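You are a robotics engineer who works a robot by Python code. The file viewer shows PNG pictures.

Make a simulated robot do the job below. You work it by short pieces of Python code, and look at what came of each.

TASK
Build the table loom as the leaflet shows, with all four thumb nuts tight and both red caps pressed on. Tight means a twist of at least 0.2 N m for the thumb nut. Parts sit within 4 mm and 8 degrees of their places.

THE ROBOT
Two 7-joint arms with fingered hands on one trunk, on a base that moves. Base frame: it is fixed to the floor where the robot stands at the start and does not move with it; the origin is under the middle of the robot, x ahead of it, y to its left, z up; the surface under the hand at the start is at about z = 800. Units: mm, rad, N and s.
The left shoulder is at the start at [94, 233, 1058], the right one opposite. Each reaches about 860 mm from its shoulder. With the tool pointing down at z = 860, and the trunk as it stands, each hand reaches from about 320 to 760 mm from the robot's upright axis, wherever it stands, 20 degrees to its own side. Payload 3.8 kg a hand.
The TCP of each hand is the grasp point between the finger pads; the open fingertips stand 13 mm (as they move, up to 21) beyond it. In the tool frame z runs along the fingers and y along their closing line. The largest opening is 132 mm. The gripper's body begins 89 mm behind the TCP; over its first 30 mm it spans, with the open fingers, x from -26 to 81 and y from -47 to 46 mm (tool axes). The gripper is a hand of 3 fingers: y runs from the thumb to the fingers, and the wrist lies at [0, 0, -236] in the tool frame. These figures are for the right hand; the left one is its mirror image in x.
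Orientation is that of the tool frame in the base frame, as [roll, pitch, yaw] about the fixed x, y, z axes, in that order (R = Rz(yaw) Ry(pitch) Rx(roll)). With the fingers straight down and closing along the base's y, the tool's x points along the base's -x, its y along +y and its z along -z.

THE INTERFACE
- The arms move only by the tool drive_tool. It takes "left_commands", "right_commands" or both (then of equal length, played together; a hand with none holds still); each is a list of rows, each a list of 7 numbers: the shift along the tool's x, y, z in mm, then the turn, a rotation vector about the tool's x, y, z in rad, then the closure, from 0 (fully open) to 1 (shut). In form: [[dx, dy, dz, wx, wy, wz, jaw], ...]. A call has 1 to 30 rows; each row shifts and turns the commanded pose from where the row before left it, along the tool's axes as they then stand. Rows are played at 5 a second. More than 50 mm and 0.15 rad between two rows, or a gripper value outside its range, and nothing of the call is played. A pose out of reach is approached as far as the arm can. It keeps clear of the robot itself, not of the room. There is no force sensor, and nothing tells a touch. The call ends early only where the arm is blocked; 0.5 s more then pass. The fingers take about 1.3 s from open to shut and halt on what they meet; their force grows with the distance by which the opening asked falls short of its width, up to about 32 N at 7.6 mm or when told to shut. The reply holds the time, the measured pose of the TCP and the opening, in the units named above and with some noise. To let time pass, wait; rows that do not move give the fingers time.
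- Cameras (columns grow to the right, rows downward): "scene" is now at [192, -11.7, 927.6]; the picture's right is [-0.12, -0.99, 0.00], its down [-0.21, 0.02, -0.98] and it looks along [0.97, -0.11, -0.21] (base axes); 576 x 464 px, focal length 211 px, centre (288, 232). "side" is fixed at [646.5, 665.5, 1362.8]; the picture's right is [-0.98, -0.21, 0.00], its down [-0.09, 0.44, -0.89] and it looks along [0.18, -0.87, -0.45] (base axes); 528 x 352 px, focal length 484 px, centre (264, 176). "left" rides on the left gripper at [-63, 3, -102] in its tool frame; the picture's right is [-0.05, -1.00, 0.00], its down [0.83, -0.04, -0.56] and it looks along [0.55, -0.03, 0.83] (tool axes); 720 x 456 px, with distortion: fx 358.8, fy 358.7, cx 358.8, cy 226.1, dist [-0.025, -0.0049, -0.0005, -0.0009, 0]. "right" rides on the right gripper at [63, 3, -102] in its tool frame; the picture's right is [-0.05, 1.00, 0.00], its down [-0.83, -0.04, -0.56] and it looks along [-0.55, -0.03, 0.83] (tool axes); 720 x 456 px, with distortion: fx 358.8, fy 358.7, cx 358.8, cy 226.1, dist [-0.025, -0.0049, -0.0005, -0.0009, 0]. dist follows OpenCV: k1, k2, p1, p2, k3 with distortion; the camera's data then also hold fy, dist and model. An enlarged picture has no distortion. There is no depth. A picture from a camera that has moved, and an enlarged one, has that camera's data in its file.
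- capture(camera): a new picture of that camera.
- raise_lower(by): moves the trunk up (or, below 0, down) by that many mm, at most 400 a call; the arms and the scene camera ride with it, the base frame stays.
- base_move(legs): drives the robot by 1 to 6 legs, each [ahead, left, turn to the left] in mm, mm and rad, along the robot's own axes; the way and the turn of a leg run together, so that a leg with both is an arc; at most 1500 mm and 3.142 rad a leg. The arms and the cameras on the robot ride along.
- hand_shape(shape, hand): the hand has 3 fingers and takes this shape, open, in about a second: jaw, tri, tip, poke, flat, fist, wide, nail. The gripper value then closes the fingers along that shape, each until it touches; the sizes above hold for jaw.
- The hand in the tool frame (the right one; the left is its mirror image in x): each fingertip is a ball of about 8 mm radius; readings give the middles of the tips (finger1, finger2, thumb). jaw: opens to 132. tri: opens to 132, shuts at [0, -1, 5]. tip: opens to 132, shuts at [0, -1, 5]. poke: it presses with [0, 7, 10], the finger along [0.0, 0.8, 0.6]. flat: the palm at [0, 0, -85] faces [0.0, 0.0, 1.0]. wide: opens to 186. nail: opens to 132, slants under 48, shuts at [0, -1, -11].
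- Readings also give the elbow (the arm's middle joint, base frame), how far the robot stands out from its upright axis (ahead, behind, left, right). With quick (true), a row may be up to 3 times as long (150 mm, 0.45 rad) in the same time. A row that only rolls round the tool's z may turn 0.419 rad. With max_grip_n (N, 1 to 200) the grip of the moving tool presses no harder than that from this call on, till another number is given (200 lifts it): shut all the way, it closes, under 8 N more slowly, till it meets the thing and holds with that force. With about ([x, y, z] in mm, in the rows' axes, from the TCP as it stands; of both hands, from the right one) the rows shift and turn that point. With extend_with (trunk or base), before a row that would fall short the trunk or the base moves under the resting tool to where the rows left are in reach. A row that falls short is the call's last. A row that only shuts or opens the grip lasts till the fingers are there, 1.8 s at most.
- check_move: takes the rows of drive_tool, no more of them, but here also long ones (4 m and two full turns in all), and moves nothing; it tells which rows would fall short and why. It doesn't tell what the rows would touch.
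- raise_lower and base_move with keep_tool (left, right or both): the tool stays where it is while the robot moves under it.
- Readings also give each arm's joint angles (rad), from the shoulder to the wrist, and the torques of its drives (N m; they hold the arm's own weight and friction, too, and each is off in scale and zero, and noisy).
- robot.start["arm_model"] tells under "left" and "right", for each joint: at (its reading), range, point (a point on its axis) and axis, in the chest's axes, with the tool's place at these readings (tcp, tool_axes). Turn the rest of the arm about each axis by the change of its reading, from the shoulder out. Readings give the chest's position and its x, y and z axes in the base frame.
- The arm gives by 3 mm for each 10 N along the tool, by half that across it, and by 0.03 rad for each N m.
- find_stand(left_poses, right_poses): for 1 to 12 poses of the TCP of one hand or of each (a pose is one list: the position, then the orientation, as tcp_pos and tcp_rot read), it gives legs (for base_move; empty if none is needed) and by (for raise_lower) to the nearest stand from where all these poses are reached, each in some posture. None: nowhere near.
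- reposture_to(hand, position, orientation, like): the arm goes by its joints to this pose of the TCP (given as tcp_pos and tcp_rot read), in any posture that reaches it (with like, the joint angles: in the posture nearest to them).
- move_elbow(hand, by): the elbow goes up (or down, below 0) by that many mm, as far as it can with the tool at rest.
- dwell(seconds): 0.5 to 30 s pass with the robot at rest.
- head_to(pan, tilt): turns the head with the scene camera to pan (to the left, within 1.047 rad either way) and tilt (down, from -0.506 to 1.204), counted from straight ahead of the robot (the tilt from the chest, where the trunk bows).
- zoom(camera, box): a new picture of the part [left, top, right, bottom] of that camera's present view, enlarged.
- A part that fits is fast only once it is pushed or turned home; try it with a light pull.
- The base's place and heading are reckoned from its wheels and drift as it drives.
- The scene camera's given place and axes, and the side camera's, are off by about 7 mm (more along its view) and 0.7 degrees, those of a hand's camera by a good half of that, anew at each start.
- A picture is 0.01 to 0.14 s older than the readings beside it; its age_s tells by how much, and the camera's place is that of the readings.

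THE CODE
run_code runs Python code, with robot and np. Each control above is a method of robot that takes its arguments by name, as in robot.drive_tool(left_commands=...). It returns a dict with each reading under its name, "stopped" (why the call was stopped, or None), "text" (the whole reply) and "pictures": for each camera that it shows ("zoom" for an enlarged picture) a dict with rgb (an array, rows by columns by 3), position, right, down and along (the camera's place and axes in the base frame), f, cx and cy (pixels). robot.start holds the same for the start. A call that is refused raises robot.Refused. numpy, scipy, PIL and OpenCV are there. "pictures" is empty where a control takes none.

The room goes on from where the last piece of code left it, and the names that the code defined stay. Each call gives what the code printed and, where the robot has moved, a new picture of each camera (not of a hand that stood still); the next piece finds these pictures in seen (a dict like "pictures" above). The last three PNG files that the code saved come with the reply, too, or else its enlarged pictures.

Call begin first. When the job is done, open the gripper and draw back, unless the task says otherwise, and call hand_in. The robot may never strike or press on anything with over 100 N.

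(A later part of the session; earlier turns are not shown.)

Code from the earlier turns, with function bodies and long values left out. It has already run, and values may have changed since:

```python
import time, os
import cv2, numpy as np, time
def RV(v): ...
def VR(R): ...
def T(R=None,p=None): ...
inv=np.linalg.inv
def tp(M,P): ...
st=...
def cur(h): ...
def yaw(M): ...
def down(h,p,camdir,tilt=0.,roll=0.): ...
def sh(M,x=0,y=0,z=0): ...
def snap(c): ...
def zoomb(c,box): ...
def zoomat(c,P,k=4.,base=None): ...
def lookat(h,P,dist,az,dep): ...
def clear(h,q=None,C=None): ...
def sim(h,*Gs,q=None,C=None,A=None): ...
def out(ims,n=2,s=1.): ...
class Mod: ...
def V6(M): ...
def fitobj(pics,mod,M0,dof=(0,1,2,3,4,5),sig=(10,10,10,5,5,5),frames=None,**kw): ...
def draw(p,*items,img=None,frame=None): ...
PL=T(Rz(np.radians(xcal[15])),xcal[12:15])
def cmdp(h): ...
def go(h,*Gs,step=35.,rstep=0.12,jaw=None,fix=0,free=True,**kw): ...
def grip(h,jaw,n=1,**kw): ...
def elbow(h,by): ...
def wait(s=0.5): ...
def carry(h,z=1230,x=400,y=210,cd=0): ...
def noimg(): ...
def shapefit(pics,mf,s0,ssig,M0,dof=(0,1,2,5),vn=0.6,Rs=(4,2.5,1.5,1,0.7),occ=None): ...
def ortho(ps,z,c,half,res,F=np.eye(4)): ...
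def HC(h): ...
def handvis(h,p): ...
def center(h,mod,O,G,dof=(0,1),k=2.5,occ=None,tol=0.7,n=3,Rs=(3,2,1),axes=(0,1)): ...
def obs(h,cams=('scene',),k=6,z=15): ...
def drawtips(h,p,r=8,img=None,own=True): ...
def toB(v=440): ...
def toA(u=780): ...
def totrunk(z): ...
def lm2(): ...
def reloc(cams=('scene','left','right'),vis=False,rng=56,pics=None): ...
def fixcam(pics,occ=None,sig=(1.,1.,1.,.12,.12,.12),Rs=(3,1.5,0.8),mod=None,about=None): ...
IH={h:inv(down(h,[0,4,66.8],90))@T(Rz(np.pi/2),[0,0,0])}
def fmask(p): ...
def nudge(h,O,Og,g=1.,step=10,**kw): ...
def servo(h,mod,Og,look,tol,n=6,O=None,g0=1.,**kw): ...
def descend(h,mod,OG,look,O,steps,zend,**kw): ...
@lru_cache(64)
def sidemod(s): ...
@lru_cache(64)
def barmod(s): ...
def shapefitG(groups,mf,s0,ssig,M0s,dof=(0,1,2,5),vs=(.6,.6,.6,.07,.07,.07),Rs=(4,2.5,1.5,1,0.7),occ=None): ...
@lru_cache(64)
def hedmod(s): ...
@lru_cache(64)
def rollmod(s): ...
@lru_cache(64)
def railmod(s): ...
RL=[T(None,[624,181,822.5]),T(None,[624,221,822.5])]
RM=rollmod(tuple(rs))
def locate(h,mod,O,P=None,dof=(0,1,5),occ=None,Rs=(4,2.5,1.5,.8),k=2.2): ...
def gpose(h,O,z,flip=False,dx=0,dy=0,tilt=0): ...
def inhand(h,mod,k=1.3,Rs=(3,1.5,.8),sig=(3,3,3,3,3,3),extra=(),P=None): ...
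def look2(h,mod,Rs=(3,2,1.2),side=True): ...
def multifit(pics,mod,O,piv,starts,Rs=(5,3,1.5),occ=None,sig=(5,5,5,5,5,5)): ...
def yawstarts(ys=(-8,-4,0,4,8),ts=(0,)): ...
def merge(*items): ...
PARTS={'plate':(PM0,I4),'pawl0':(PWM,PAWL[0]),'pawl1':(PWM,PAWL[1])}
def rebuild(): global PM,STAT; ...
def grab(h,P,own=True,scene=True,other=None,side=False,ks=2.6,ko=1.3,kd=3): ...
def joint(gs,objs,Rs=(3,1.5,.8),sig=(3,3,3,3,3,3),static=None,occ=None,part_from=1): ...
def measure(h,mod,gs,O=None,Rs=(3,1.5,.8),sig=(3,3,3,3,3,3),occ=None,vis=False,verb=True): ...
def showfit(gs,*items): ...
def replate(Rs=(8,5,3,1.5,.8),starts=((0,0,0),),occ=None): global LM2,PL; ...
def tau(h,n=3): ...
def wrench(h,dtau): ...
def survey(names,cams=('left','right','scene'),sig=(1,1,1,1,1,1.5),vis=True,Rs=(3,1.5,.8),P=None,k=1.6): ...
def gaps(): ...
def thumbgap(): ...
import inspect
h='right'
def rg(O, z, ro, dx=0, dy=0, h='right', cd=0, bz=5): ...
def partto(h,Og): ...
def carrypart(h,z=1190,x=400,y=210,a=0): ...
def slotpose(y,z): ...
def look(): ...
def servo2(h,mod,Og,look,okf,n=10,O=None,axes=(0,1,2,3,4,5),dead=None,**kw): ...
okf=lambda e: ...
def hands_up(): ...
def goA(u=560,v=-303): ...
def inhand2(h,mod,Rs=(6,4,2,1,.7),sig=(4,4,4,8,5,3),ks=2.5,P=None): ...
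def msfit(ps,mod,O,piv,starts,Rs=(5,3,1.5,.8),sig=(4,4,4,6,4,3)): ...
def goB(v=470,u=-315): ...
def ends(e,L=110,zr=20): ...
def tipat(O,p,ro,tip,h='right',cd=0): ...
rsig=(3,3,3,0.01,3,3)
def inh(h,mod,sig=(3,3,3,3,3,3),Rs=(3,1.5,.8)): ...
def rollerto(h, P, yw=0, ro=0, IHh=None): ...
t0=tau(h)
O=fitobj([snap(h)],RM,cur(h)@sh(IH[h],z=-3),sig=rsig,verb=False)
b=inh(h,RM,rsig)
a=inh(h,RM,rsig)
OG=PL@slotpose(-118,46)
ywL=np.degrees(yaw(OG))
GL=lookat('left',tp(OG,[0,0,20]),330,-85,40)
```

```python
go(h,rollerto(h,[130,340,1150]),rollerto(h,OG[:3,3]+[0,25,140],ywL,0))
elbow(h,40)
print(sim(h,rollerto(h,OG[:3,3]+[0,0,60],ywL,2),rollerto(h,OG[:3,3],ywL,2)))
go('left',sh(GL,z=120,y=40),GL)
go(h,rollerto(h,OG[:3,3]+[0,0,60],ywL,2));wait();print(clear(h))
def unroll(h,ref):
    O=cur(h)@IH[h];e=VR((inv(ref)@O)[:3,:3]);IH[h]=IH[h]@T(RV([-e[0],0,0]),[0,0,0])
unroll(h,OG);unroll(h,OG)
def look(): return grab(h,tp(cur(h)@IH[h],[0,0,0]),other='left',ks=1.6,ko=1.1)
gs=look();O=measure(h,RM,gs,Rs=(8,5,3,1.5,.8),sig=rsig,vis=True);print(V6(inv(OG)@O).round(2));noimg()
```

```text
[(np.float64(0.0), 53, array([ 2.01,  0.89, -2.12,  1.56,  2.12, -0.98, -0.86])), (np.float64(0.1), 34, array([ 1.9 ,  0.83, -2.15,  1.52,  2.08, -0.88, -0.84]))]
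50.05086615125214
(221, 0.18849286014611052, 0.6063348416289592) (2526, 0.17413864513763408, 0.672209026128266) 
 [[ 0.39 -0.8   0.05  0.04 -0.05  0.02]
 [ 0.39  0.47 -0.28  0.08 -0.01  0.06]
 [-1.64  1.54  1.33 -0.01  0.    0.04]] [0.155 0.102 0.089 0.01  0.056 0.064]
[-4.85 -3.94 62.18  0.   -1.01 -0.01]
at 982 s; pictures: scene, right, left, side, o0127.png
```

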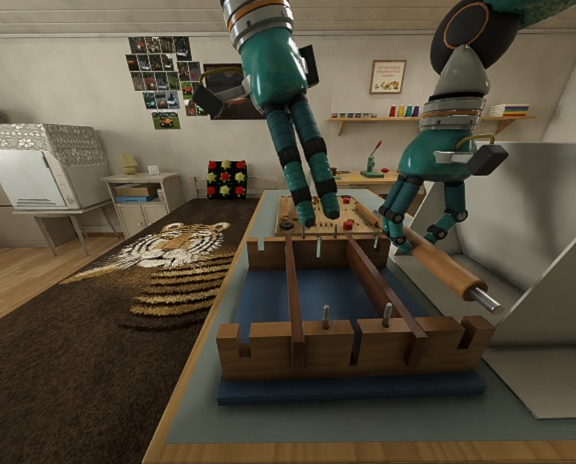

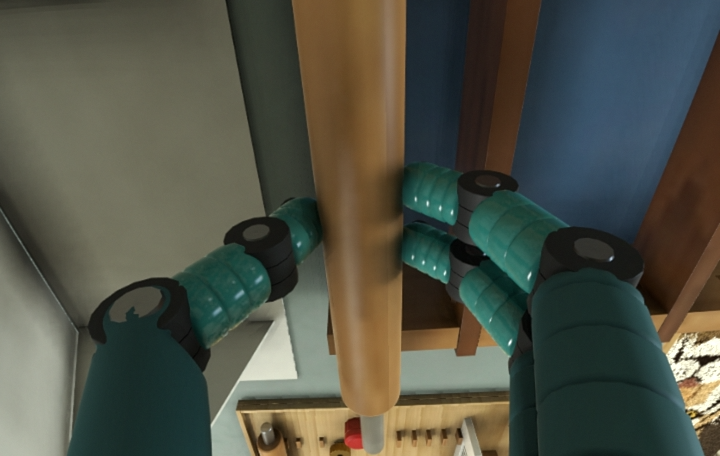

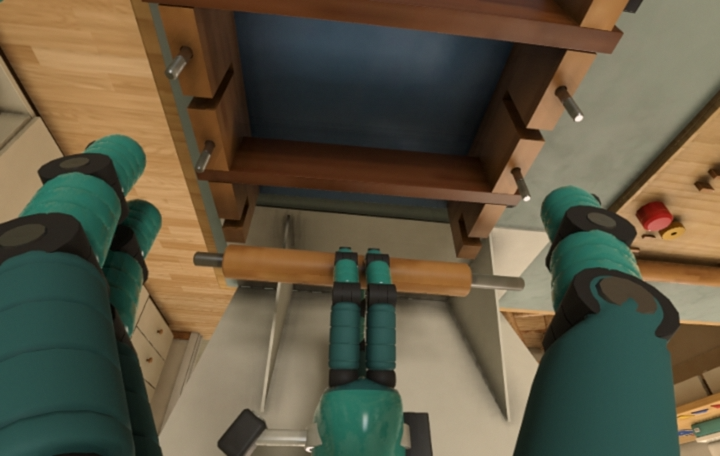

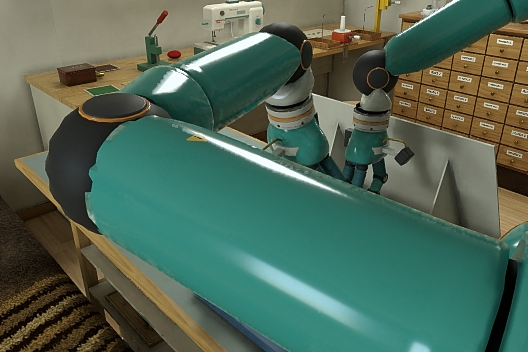

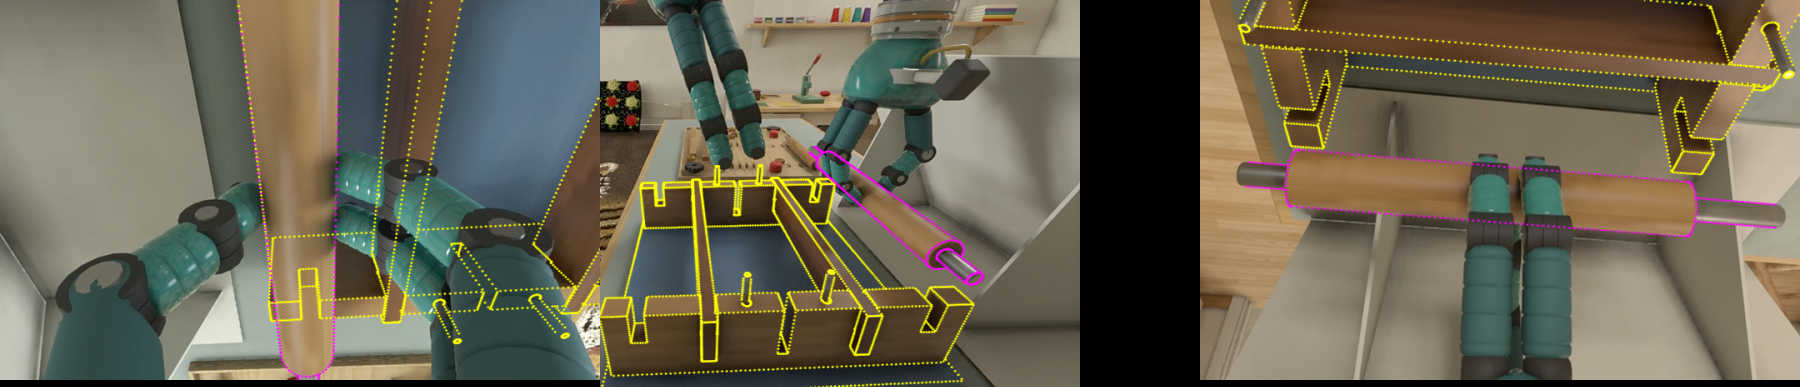

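```python
nudge(h,O,sh(OG,z=43))
O,ok=servo2(h,RM,sh(OG,z=42),look,lambda e:abs(e[0])<.6 and abs(e[1])<.7 and abs(e[5])<.35 and abs(e[4])<.5,dead=[.2,.2,1.5,5,.3,.2],sig=rsig)
if ok:
    IH0=IH[h].copy();O=descend(h,RM,OG,look,O,[5,5,4,4,5,5,5],9,sig=rsig)
showfit(st.gs,(RM,O));print(clear(h));noimg()
```

```text
e [-1.    1.25  1.98  0.12 -0.03  0.02] in=0.62
  e [-0.82 -0.09 -0.    0.19  0.06 -0.07] in=0.63
  e [-0.77 -0.24  0.07  0.26  0.12  0.02] in=0.63
  e [-0.3  -0.44  0.42  0.35 -0.01  0.2 ] in=0.63
  e [ 0.72  0.53 37.53  0.36  0.02  0.13] slip [-0.1  0.  -0.   0.   0.  -0.1] in=0.62
  e [ 0.43 -0.16 32.13  0.38 -0.87  0.42] slip [-0.1  0.1 -1.2  0.  -0.8  0.2] in=0.42
  e [ 1.66 -0.16 27.75  0.41 -1.04  0.4 ] slip [ 1.6  0.4 -1.3  0.1 -0.9  0.2] in=0.46
  e [ 2.43 -0.23 23.78  0.32 -1.46  0.36] slip [ 2.7  0.4 -1.2 -0.  -1.4  0.2] in=0.43
  e [ 3.15 -0.54 18.57  0.22 -1.35 -0.25] slip [ 3.7 -0.1 -1.1 -0.1 -1.4 -0.4] in=0.44
  e [ 3.2  -0.48 12.63  0.26 -1.81 -0.24] slip [ 3.4 -0.1 -1.  -0.1 -1.8 -0.4] in=0.42
  e [ 2.75 -0.41  9.98  0.15 -2.91 -0.11] slip [ 2.8  0.  -0.1 -0.1 -3.  -0.2] in=0.56
39.87892623464704
at 994 s; pictures: scene, right, side, o0129.png
```

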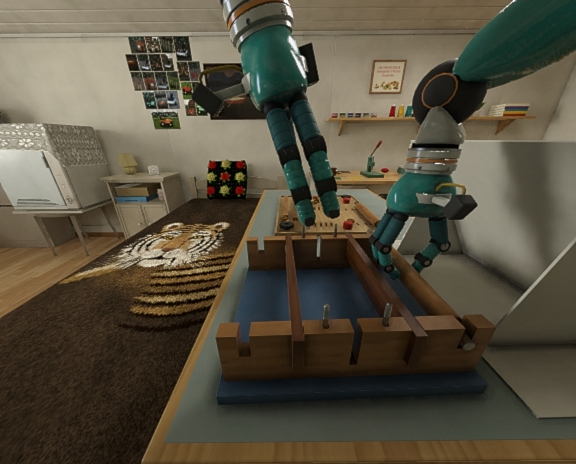

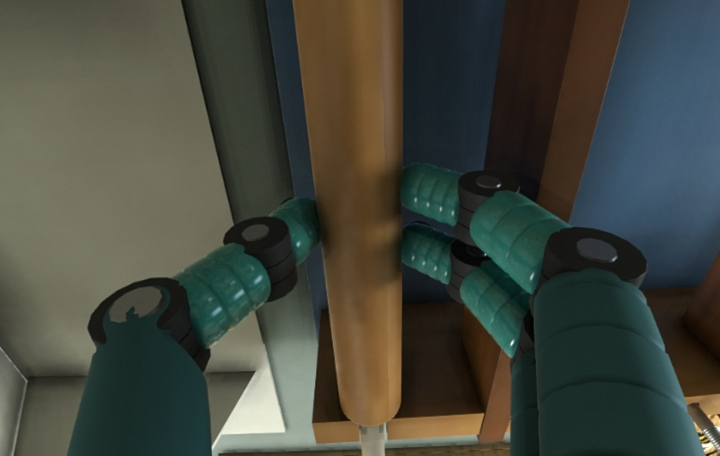

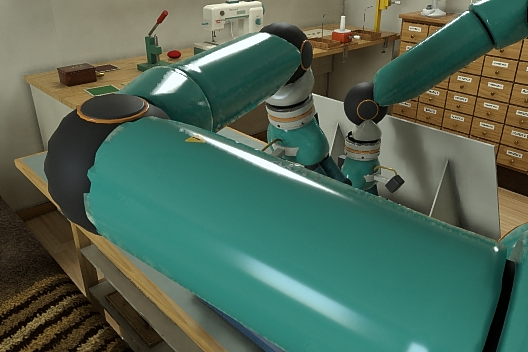

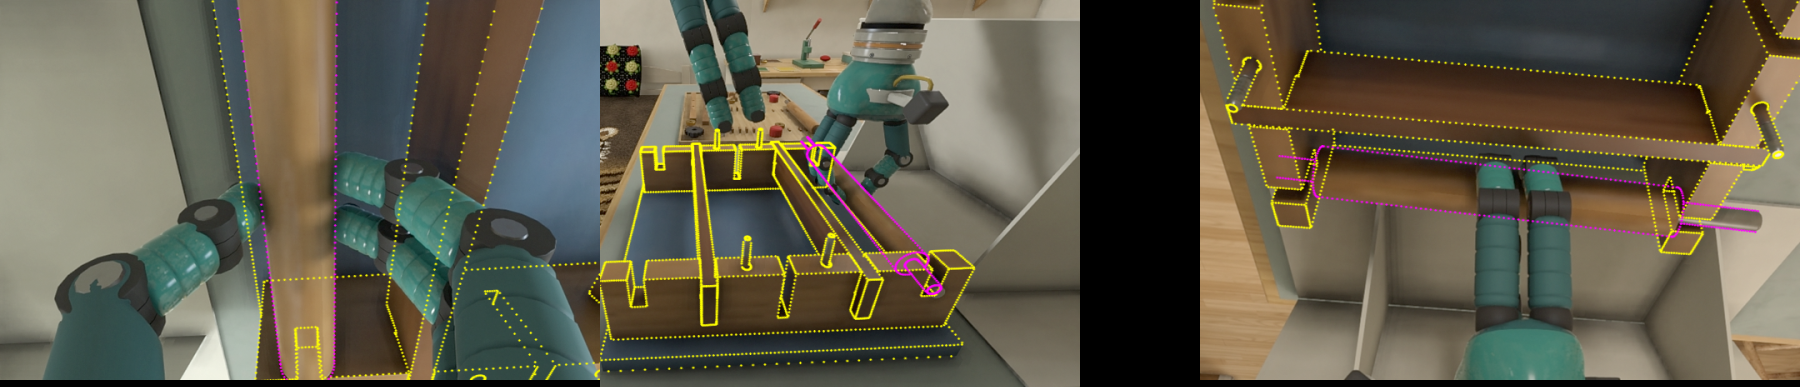

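```python
a=zoomat('left',tp(OG,[112,0,15]),6);b=zoomat('scene',tp(OG,[-112,0,10]),6);c=zoomb('right',[300,370,440,456]);d=zoomat('scene',tp(OG,[105,0,15]),6)
out([a.rgb,b.rgb,c.rgb,d.rgb],2);noimg()
```

```text
at 994 s; pictures: o0131.png
```

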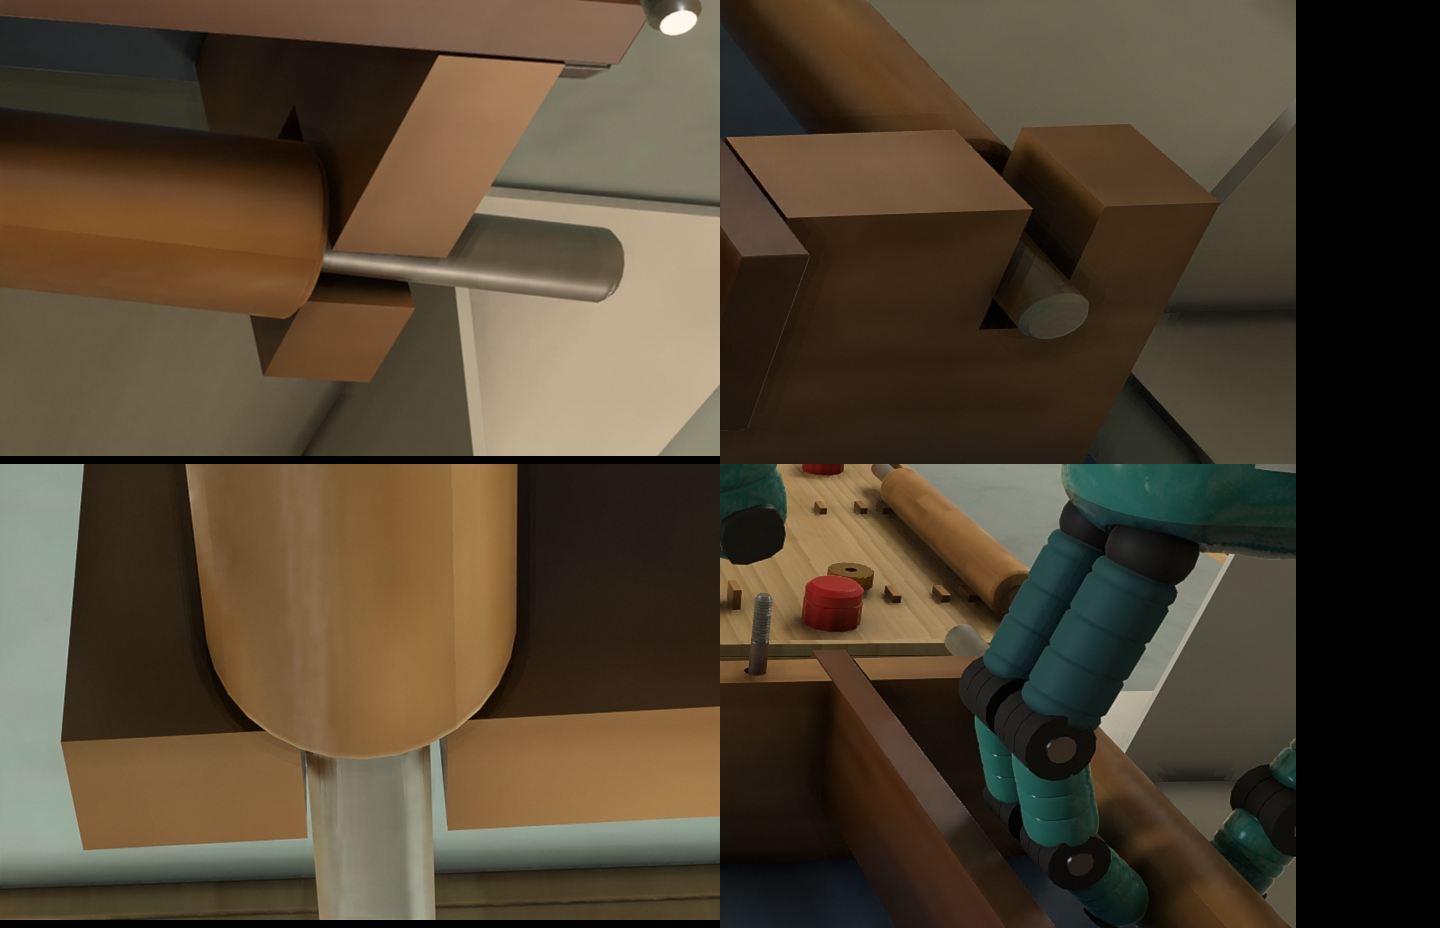

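```python
O=cur(h)@IH[h]
Og=O@T(RV([0,np.radians(2.2),0]),[-1.2,0,-4.5])
nudge(h,O,Og,step=2);wait()
a=zoomat('left',tp(OG,[0,0,10]),2)
grip(h,0.785);wait();print(st.r['right_gripper_width'])
b=zoomat('left',tp(OG,[0,0,10]),2)
go(h,sh(cmdp(h),z=14),free=False,step=4);grip(h,0.75);go(h,sh(cmdp(h),z=50,y=8),free=False,step=10);wait()
gs=grab(h,tp(OG,[0,0,0]),other='left',ks=1.6,ko=1.1)
O=joint(gs,[(RM,OG)],sig=rsig)[0];print(V6(inv(OG)@O).round(2),st.q,st.qs);showfit(gs,(RM,O))
out([a.rgb,b.rgb,zoomat('scene',tp(OG,[-112,0,10]),6).rgb],3)
noimg()
```

```text
27.1
[-1.04 -0.17 -0.13  0.   -0.04  0.1 ] (197, 0.2360187238106385, 0.5583756345177665) (2602, 0.18562891815867294, 0.6425826287471176)
at 1001 s; pictures: scene, right, side, o0133.png, o0134.png
```

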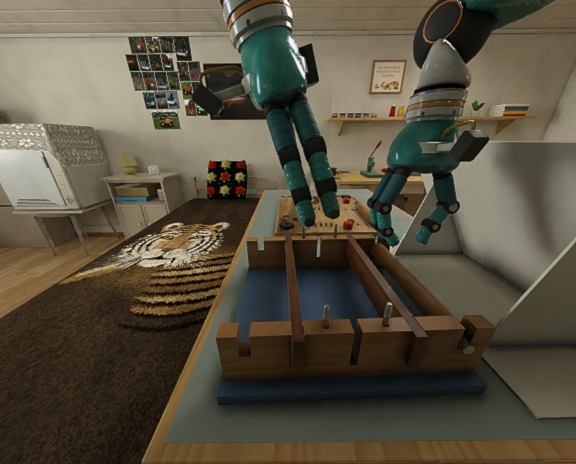

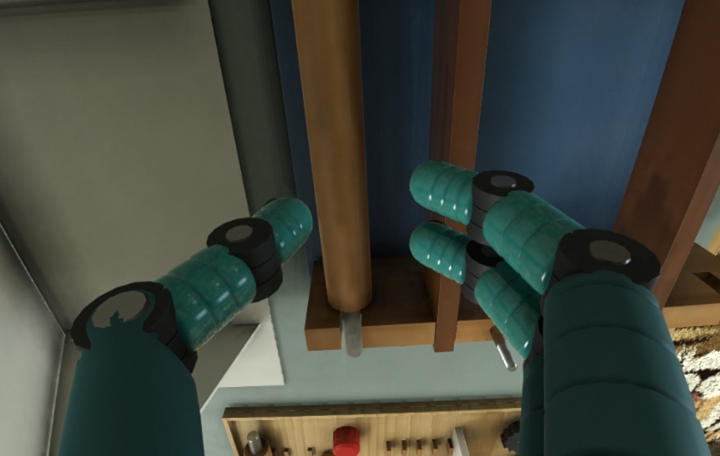

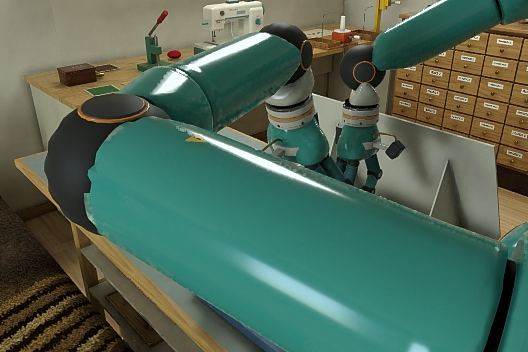

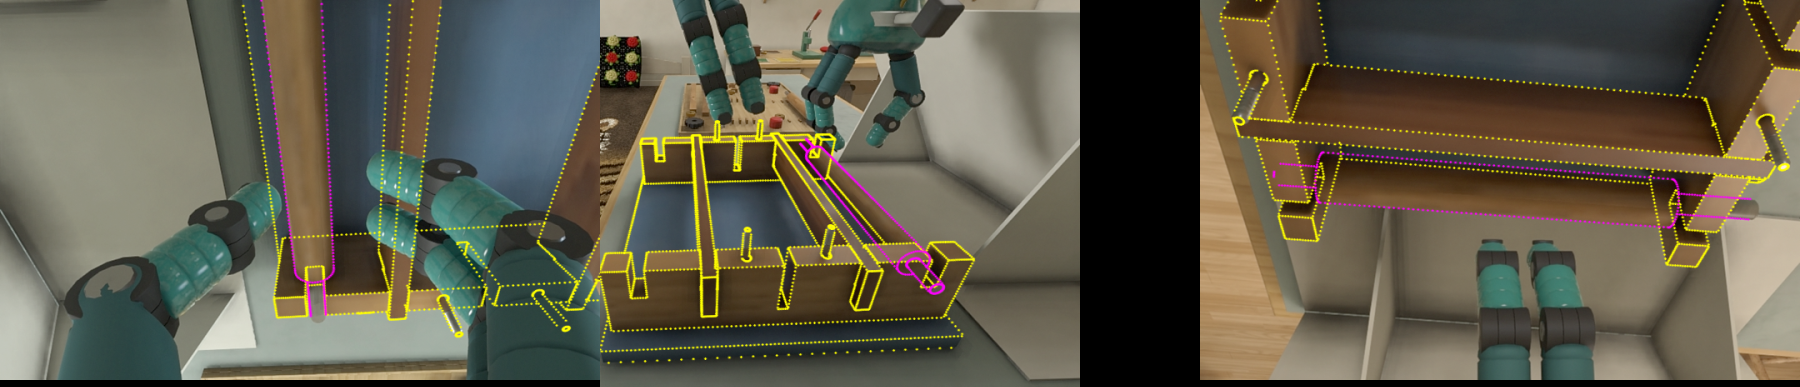

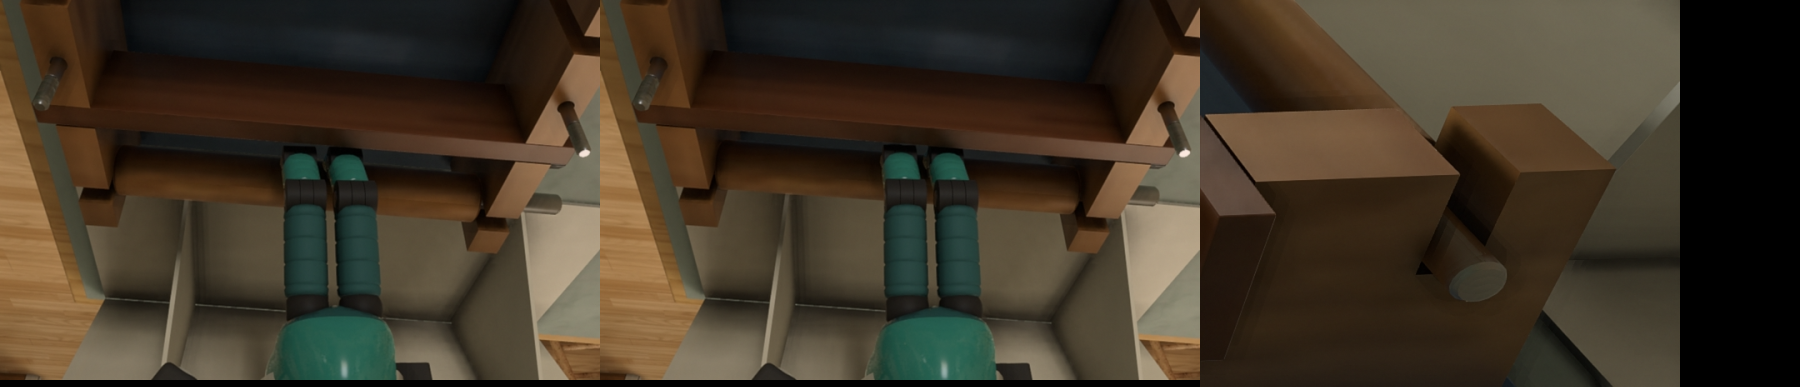

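```python
PARTS['roll1']=(RM,inv(PL)@O);rebuild()
go(h,sh(cmdp(h),z=80,y=40))
goA(560)
Gs=[down(h,[720,180,1100],45),rg(RL[0],130,-8,dx=8,dy=10),rg(RL[0],50,-8,dx=8)]
print(sim(h,*Gs,rg(RL[0],0,-8,dx=8)))
go(h,*Gs,jaw=0.74);wait()
O,ps=locate(h,RM,RL[0],P=tp(RL[0],[40,0,0]),k=1.3,dof=(0,1,2,5),Rs=(6,4,2.5,1.5,.8));RL[0]=O
print(st.r['right_fingertips'])
out([draw(ps[0],(RM,O))],1);noimg()
```

```text
reloc dx 24.5 dy -15.6 da -1.67 n=573 med=0.92 in=0.23 peak 1.90
robot [ 547. -412.] 91.1 chest z 1181.9 out [450.0, 280.0, 500.0, 487.0] t 1030.8
left [ 329.   -20.5 1232.2] x [-0.019  1.     0.002] z [ 0.002  0.002 -1.   ] w 131.8 q [ 2.07  1.23 -1.24  1.69  2.1  -1.9  -0.56] elb [ 113. -189. 1355.]
right [ 754.3  -10.6 1231.2] x [ 0.022 -1.     0.004] z [-0.005 -0.004 -1.   ] w 32.1 q [ 2.59  1.22 -2.    1.68  2.34 -1.6  -0.78] elb [ 955. -230. 1435.]
reloc dx 2.2 dy -0.1 da 0.13 n=499 med=1.21 in=0.21 peak 1.31
robot [ 557. -302.] 89.9 chest z 1181.2 out [450.0, 280.0, 501.0, 487.0] t 1032.6
left [ 349.1   95.  1231.4] x [0.006 1.    0.002] z [ 0.003  0.002 -1.   ] w 131.8 q [ 2.07  1.23 -1.24  1.69  2.1  -1.9  -0.56] elb [ 128.  -73. 1356.]
right [ 773.3   92.3 1230.9] x [-0.002 -1.     0.003] z [-0.004 -0.003 -1.   ] w 32.1 q [ 2.59  1.22 -2.    1.68  2.34 -1.6  -0.78] elb [ 967. -133. 1434.]
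[(np.float64(0.1), 211, array([ 2.38,  0.91, -2.17,  1.54,  2.35, -1.24, -0.07])), (np.float64(0.0), 82, array([ 2.16,  0.5 , -2.28,  1.29,  2.57, -1.09,  0.67])), (np.float64(0.0), 93, array([ 2.05,  0.44, -2.31,  1.31,  2.52, -0.94,  0.7 ])), (np.float64(0.0), 107, array([ 1.95,  0.38, -2.33,  1.24,  2.5 , -0.88,  0.69]))]
locate [-17.65  -1.19  15.87   0.     0.     0.46] n=105 med=0.28 in=0.53
[[11.6, 25.4, 6.1], [-12.2, 24.4, 4.9], [0.4, -25.8, 4.1]]
at 1037 s; pictures: scene, right, left, side, o0136.png
```

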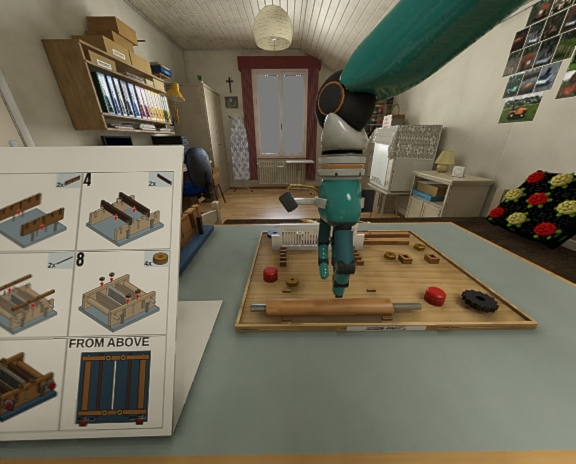

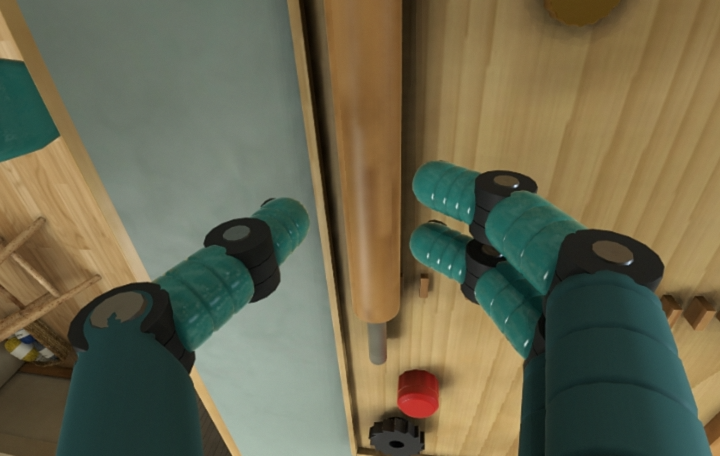

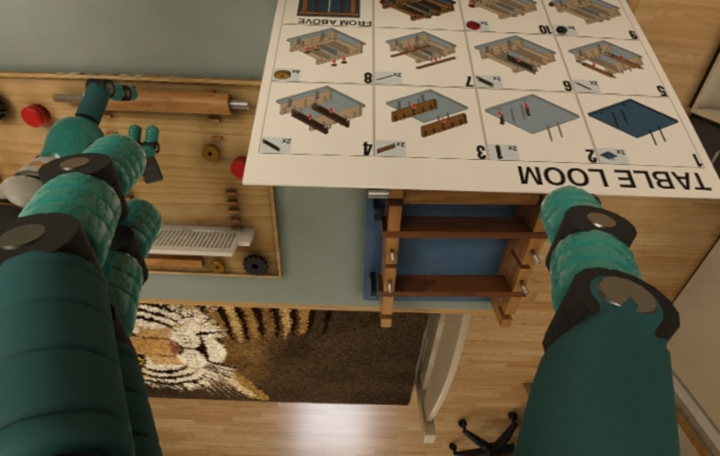

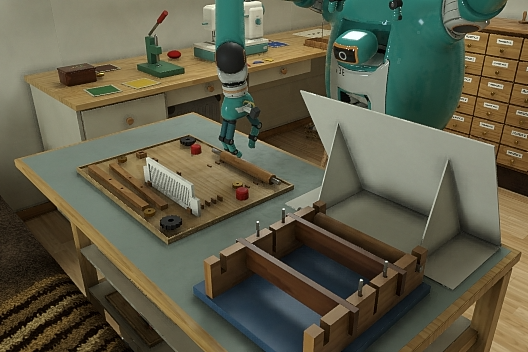

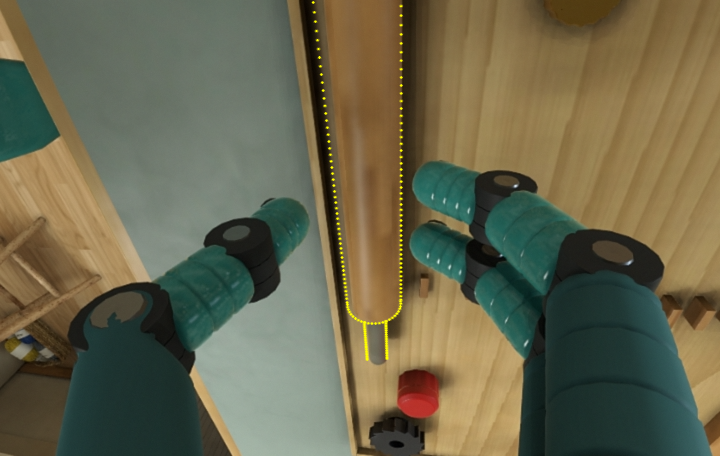

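```python
O=T(np.eye(3),[623,181,822.0])
O=fitobj(ps,RM,O,dof=(0,1,5),Rs=(3,2,1,.7),verb=False);print(O[:3,3].round(1),st.q)
O=fitobj(ps,RM,O,dof=(0,1,2,5),Rs=(1,.7),verb=False);print(O[:3,3].round(1),st.q);RL[0]=O
s0=snap('scene');zz=[zoomat('scene',tp(O,[125,0,0]),6,s0),zoomat('scene',tp(O,[-105,0,0]),6,s0),zoomat('scene',tp(O,[0,0,0]),2.5,s0)]
O2=fitobj(zz,RM,O,dof=(0,1,2,4,5),Rs=(4,2,1,.7),verb=False);print(O2[:3,3].round(1),st.q)
out([draw(ps[0],(RM,O))]+[draw(z,(RM,O2)) for z in zz[:2]],3);print(RM.circs);noimg()
```

```text
[622.6 178.4 822. ] (118, 0.04210878813491208, 0.9576271186440678)
[622.5 178.4 822.1] (118, 0.040599700804543115, 0.9576271186440678)
[625.6 177.2 823.5] (169, 0.2236994614110205, 0.6035502958579881)
[(array([99.453,  0.   ,  0.   ]), array([1., 0., 0.]), np.float64(14.045934545127123), 16), (array([-99.453,   0.   ,   0.   ]), array([1., 0., 0.]), np.float64(14.045934545127123), 16), (array([148.405,   0.   ,   0.   ]), array([1., 0., 0.]), np.float64(5.3574733389849545), 16), (array([-123.994,    0.   ,    0.   ]), array([1., 0., 0.]), np.float64(5.3574733389849545), 16), (array([99.453,  0.   ,  0.   ]), array([1., 0., 0.]), np.float64(5.957473338984954), 16), (array([-99.453,   0.   ,   0.   ]), array([1., 0., 0.]), np.float64(5.957473338984954), 16)]
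at 1037 s; pictures: o0138.png
```

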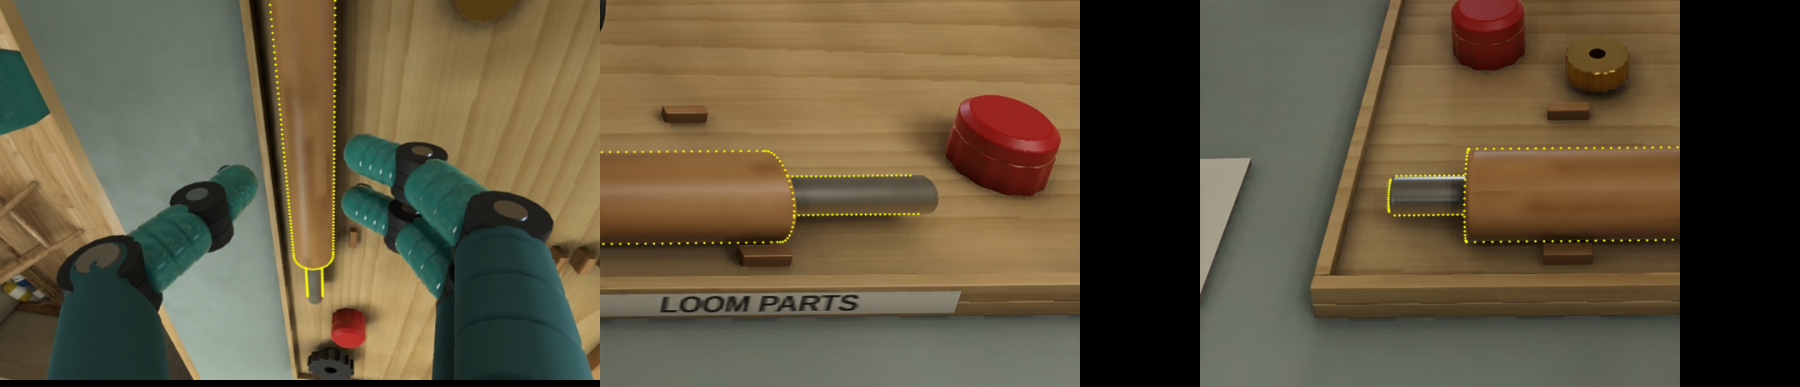

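```python
G=rg(RL[0],26,-8,dx=8);go(h,G)
im=center(h,RM,RL[0],G,dof=(0,1,5),k=1.2,tol=0.7,axes=(1,),Rs=(2,1,.7))
go(h,sh(cmdp(h),z=-14),free=False,step=6);G=sh(G,z=-14)
im=center(h,RM,RL[0],G,dof=(0,1,2,5),k=1.2,tol=0.7,axes=(1,2),Rs=(2,1,.7))
go(h,sh(cmdp(h),z=-12.7),free=False,step=5);wait()
O,ps=locate(h,RM,RL[0],P=tp(RL[0],[40,0,0]),k=1.3,dof=(0,1,2,5),Rs=(2,1,.7))
tt=tp(inv(O)@handvis(h,ps[0]),np.array(st.r['right_fingertips']));print(tt.round(1))
if st.q[2]>0.8 and abs(tt[:,1]).min()>21:
    zm=(tt[:2,2].mean()+tt[2,2])/2
    if abs(zm+0.7)>0.8: go(h,sh(cmdp(h),z=-0.7-zm),free=False)
    grip(h,1.0,max_grip_n=15);wait();IH[h]=inv(cur(h))@O;a=inh(h,RM,rsig)
    go(h,sh(cmdp(h),z=12),free=False,step=4);go(h,sh(cmdp(h),z=50),free=False,step=15)
    go(h,rollerto(h,[560,110,950]));wait();b=inh(h,RM,rsig)
    O=cur(h)@IH[h];s0=snap('scene');zz=[zoomat('scene',tp(O,[125,0,0]),5,s0),zoomat('scene',tp(O,[-105,0,0]),5,s0),zoomat('scene',tp(O,[0,0,0]),1.3,s0)]
    O2=fitobj(zz,RM,O,dof=(0,1,2,4,5),Rs=(6,4,2,1,.7),verb=False);print(V6(inv(O)@O2).round(1),st.q)
    out([draw(z,(RM,O2)) for z in zz],3)
noimg()
```

```text
off [ 0.66 -1.26  1.32] n=59 med=0.05 in=0.88
  off [0.23 0.65 1.54] n=59 med=0.06 in=0.92
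  off [13.27  1.44 -6.23] n=53 med=0.16 in=0.62
  off [14.24  0.31 -1.75] n=56 med=0.21 in=0.59
  off [-0.11 -0.24  9.69] n=59 med=0.05 in=0.88
locate [-0.27 -0.32  0.37  0.    0.   -0.01] n=112 med=0.08 in=0.81
[[ -3.8  24.5   5.1]
 [ 20.   23.7   6.4]
 [  7.5 -25.9  14.3]]
in hand [9.33 0.32 3.09] [-1.     0.    -0.003] w 23.1 n=53 med=0.04 in=0.92
in hand [6.26 0.4  4.82] [-0.999 -0.007 -0.034] w 23.1 n=53 med=0.04 in=0.98
[ 1.6  1.6  0.7  0.  -0.2  0.1] (149, 0.21372608496930312, 0.6577181208053692)
at 1050 s; pictures: scene, right, side, o0140.png
```

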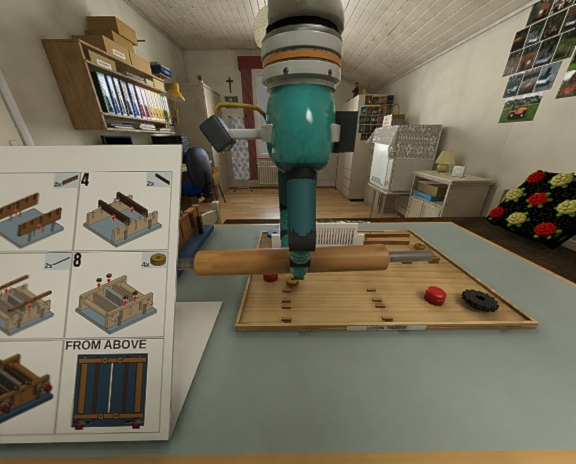

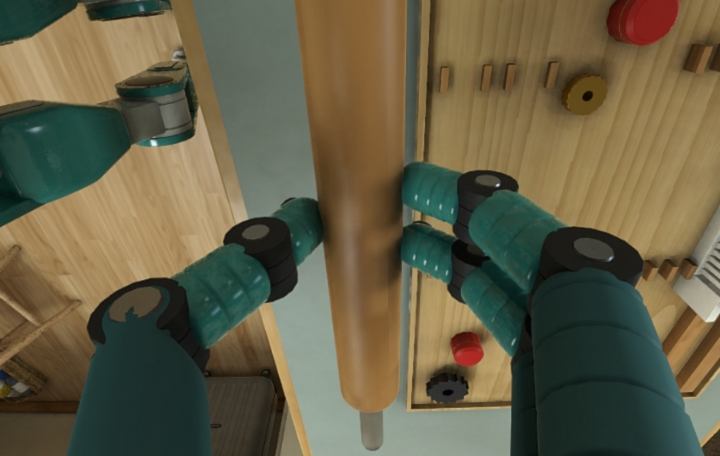

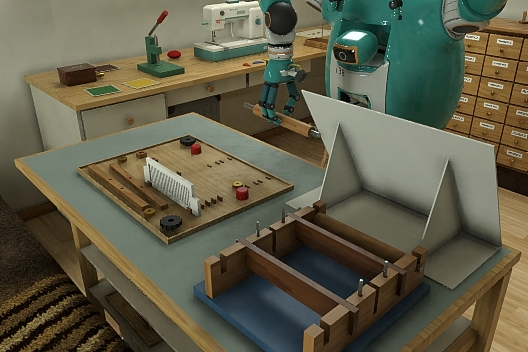

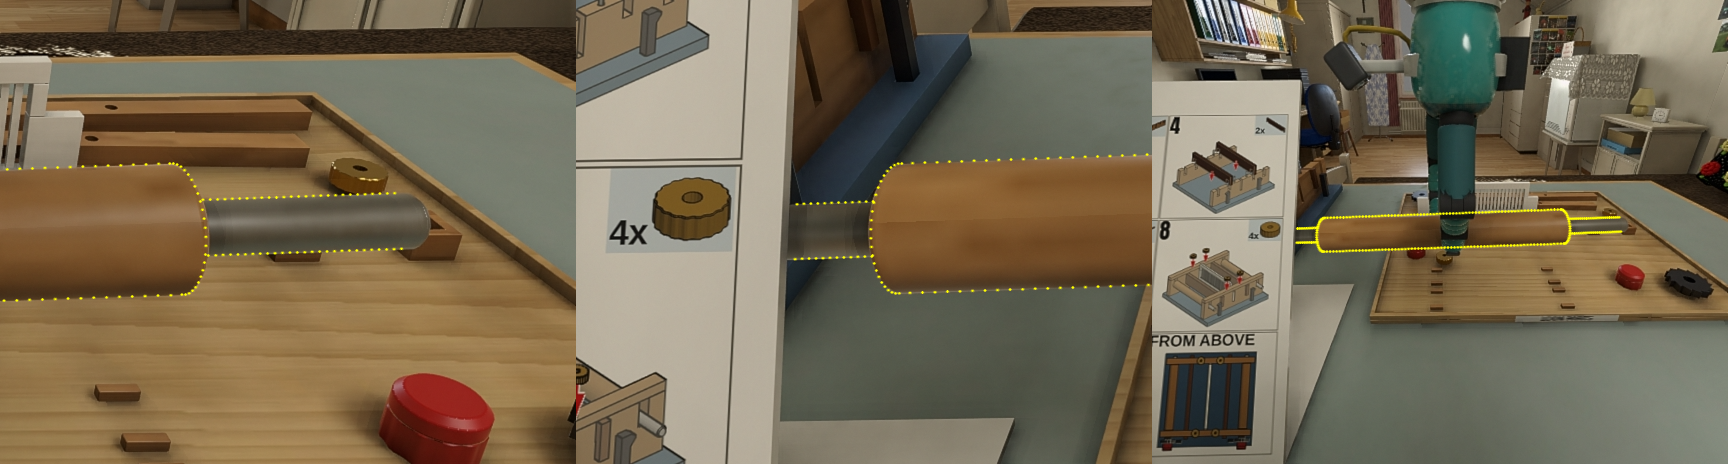

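```python
go(h,sh(cmdp(h),x=70,y=10),step=10);wait();b=inh(h,RM,rsig)
O=cur(h)@IH[h];s0=snap('scene');zz=[zoomat('scene',tp(O,[125,0,0]),5,s0),zoomat('scene',tp(O,[-105,0,0]),5,s0),zoomat('scene',tp(O,[0,0,0]),1.3,s0)]
import functools
@functools.lru_cache(None)
def rollmod2(s):
    L,R,r,a,b=s;m=Mod()
    m.cyl([-L+.7,0,0],[L-.7,0,0],R,24) if False else None
    return m
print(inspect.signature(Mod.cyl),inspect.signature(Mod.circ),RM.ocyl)
O2=fitobj(zz,RM,O,dof=(0,1,2,4,5),Rs=(6,4,2,1,.7),verb=False)
res=shapefit(zz,rollmod,np.array([99.45,14,6,152,124.]),np.array([.5,.1,.1,3,1]),O2,dof=(0,1,2,4,5),Rs=(3,2,1.2,.8));print(res[0])
m=rollmod(tuple(res[0]))
sv=snap('side');old=[k for k in os.listdir('.') if 'side' in k];print(sorted(old)[-3:],len(old))
out([draw(z,(m,res[1])) for z in zz[:2]]+[zoomb('side',[280,70,520,290]).rgb],3);noimg()
```

```text
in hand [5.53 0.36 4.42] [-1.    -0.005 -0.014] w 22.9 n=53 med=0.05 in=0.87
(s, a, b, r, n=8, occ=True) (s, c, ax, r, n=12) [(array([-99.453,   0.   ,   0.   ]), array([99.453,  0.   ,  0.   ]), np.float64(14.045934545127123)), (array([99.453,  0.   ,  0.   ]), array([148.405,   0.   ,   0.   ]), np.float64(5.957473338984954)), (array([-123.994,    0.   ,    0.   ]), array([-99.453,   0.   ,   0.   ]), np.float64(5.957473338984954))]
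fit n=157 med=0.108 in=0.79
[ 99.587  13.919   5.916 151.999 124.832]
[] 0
at 1052 s; pictures: scene, right, side, o0142.png
```

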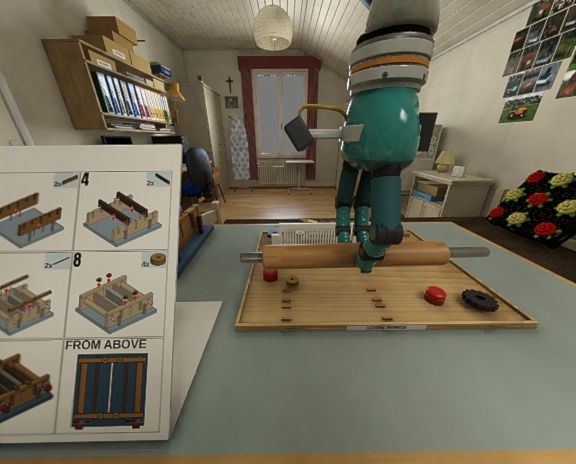

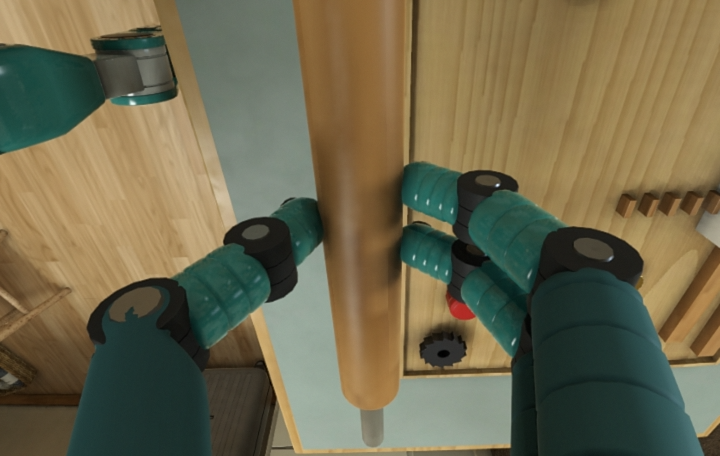

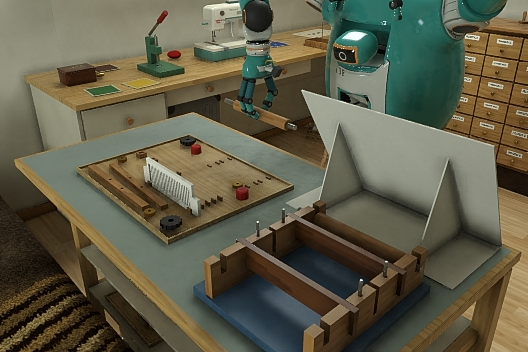

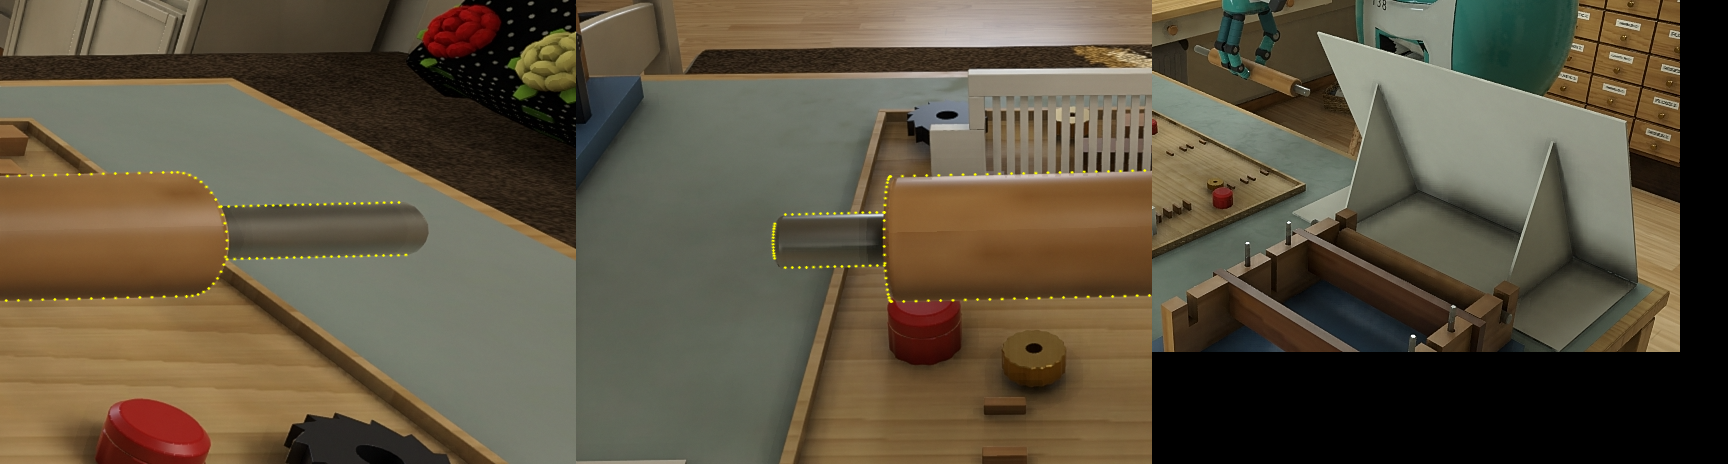

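```python
def rollmod3(L=99.6,R=13.97,r=5.96,a=151.6,b=124.8):
    m=Mod();m.cyl([-L+.6,0,0],[L-.6,0,0],R,24);m.cyl([L,0,0],[a-.6,0,0],r,10);m.cyl([-b+.6,0,0],[-L,0,0],r,5)
    for x,rr_ in ((L-.6,R),(-L+.6,R),(a-.6,r),(-b+.6,r)): m.circ([x,0,0],[1,0,0],rr_,16)
    return m
RM3=rollmod3()
O3=fitobj(zz,RM3,res[1],dof=(0,1,2,4,5),Rs=(2,1,.7),verb=False);print(V6(inv(res[1])@O3).round(2),st.q)
out([draw(z,(RM3,O3)) for z in zz[:2]],2)
RM=RM3;PARTS['roll1']=(RM,PARTS['roll1'][1]);rebuild()
go(h,sh(cmdp(h),z=130,x=60),carry(h))
goB(475)
a=inh(h,RM,rsig)
OG=PL@slotpose(118,46);ywL=np.degrees(yaw(OG))
print(sim(h,rollerto(h,[130,400,1150]),rollerto(h,OG[:3,3]+[0,0,110],ywL,-8),rollerto(h,OG[:3,3],ywL,-8)))
GL=lookat('left',tp(OG,[0,0,20]),340,-85,36);print(GL[:3,3].round(0),sim('left',sh(GL,z=120,y=40),GL));noimg()
```

```text
[ 0.21 -0.81  0.77 -0.    0.49  0.61] (183, 0.15219949201243582, 0.6775956284153005)
reloc dx -18.3 dy -0.1 da 0.31 n=732 med=0.99 in=0.22 peak 1.63
robot [-414.  488.] 0.0 chest z 1181.6 out [453.0, 280.0, 501.0, 494.0] t 1079.3
left [ -12.1  700.2 1231.8] x [ 1.    -0.005  0.001] z [ 0.001 -0.003 -1.   ] w 131.8 q [ 2.07  1.24 -1.24  1.69  2.1  -1.9  -0.56] elb [-178.  920. 1356.]
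right [ -11.7  281.9 1227. ] x [-1.     0.001  0.002] z [-0.002  0.001 -1.   ] w 22.5 q [ 2.43  1.24 -1.76  1.69  2.25 -1.69 -0.7 ] elb [-216.   72. 1410.]
reloc dx -0.4 dy 0.6 da -0.05 n=641 med=0.84 in=0.25 peak 1.20
robot [-313.  475.] -0.3 chest z 1181.2 out [452.0, 280.0, 501.0, 494.0] t 1081.1
left [  86.3  687.2 1232.6] x [ 1.    -0.004  0.001] z [ 0.001 -0.003 -1.   ] w 131.8 q [ 2.07  1.24 -1.24  1.69  2.1  -1.9  -0.55] elb [ -79.  909. 1357.]
right [  89.1  268.9 1228.4] x [-1.    -0.004 -0.001] z [ 0.001 -0.001 -1.   ] w 21.7 q [ 2.43  1.24 -1.76  1.69  2.25 -1.69 -0.7 ] elb [-118.   60. 1413.]
in hand [4.53 0.13 4.53] [-1.     0.001 -0.02 ] w 21.7 n=63 med=0.15 in=0.79
[(np.float64(0.0), 133, array([ 2.3 ,  0.85, -1.76,  1.52,  2.25, -1.49, -0.57])), (np.float64(0.1), 174, array([ 2.07,  0.28, -1.86,  1.09,  2.12, -1.37, -0.54])), (np.float64(0.1), 137, array([ 1.9 ,  0.18, -1.94,  1.03,  2.04, -1.21, -0.52]))]
[ 149.  699. 1011.] [(np.float64(0.0), 469, array([ 1.59,  1.4 , -1.04,  1.64,  2.07, -1.58, -2.37])), (np.float64(0.1), 491, array([ 1.41,  1.33, -1.13,  1.79,  1.92, -1.31, -2.3 ]))]
at 1081 s; pictures: scene, right, left, side, o0144.png
```

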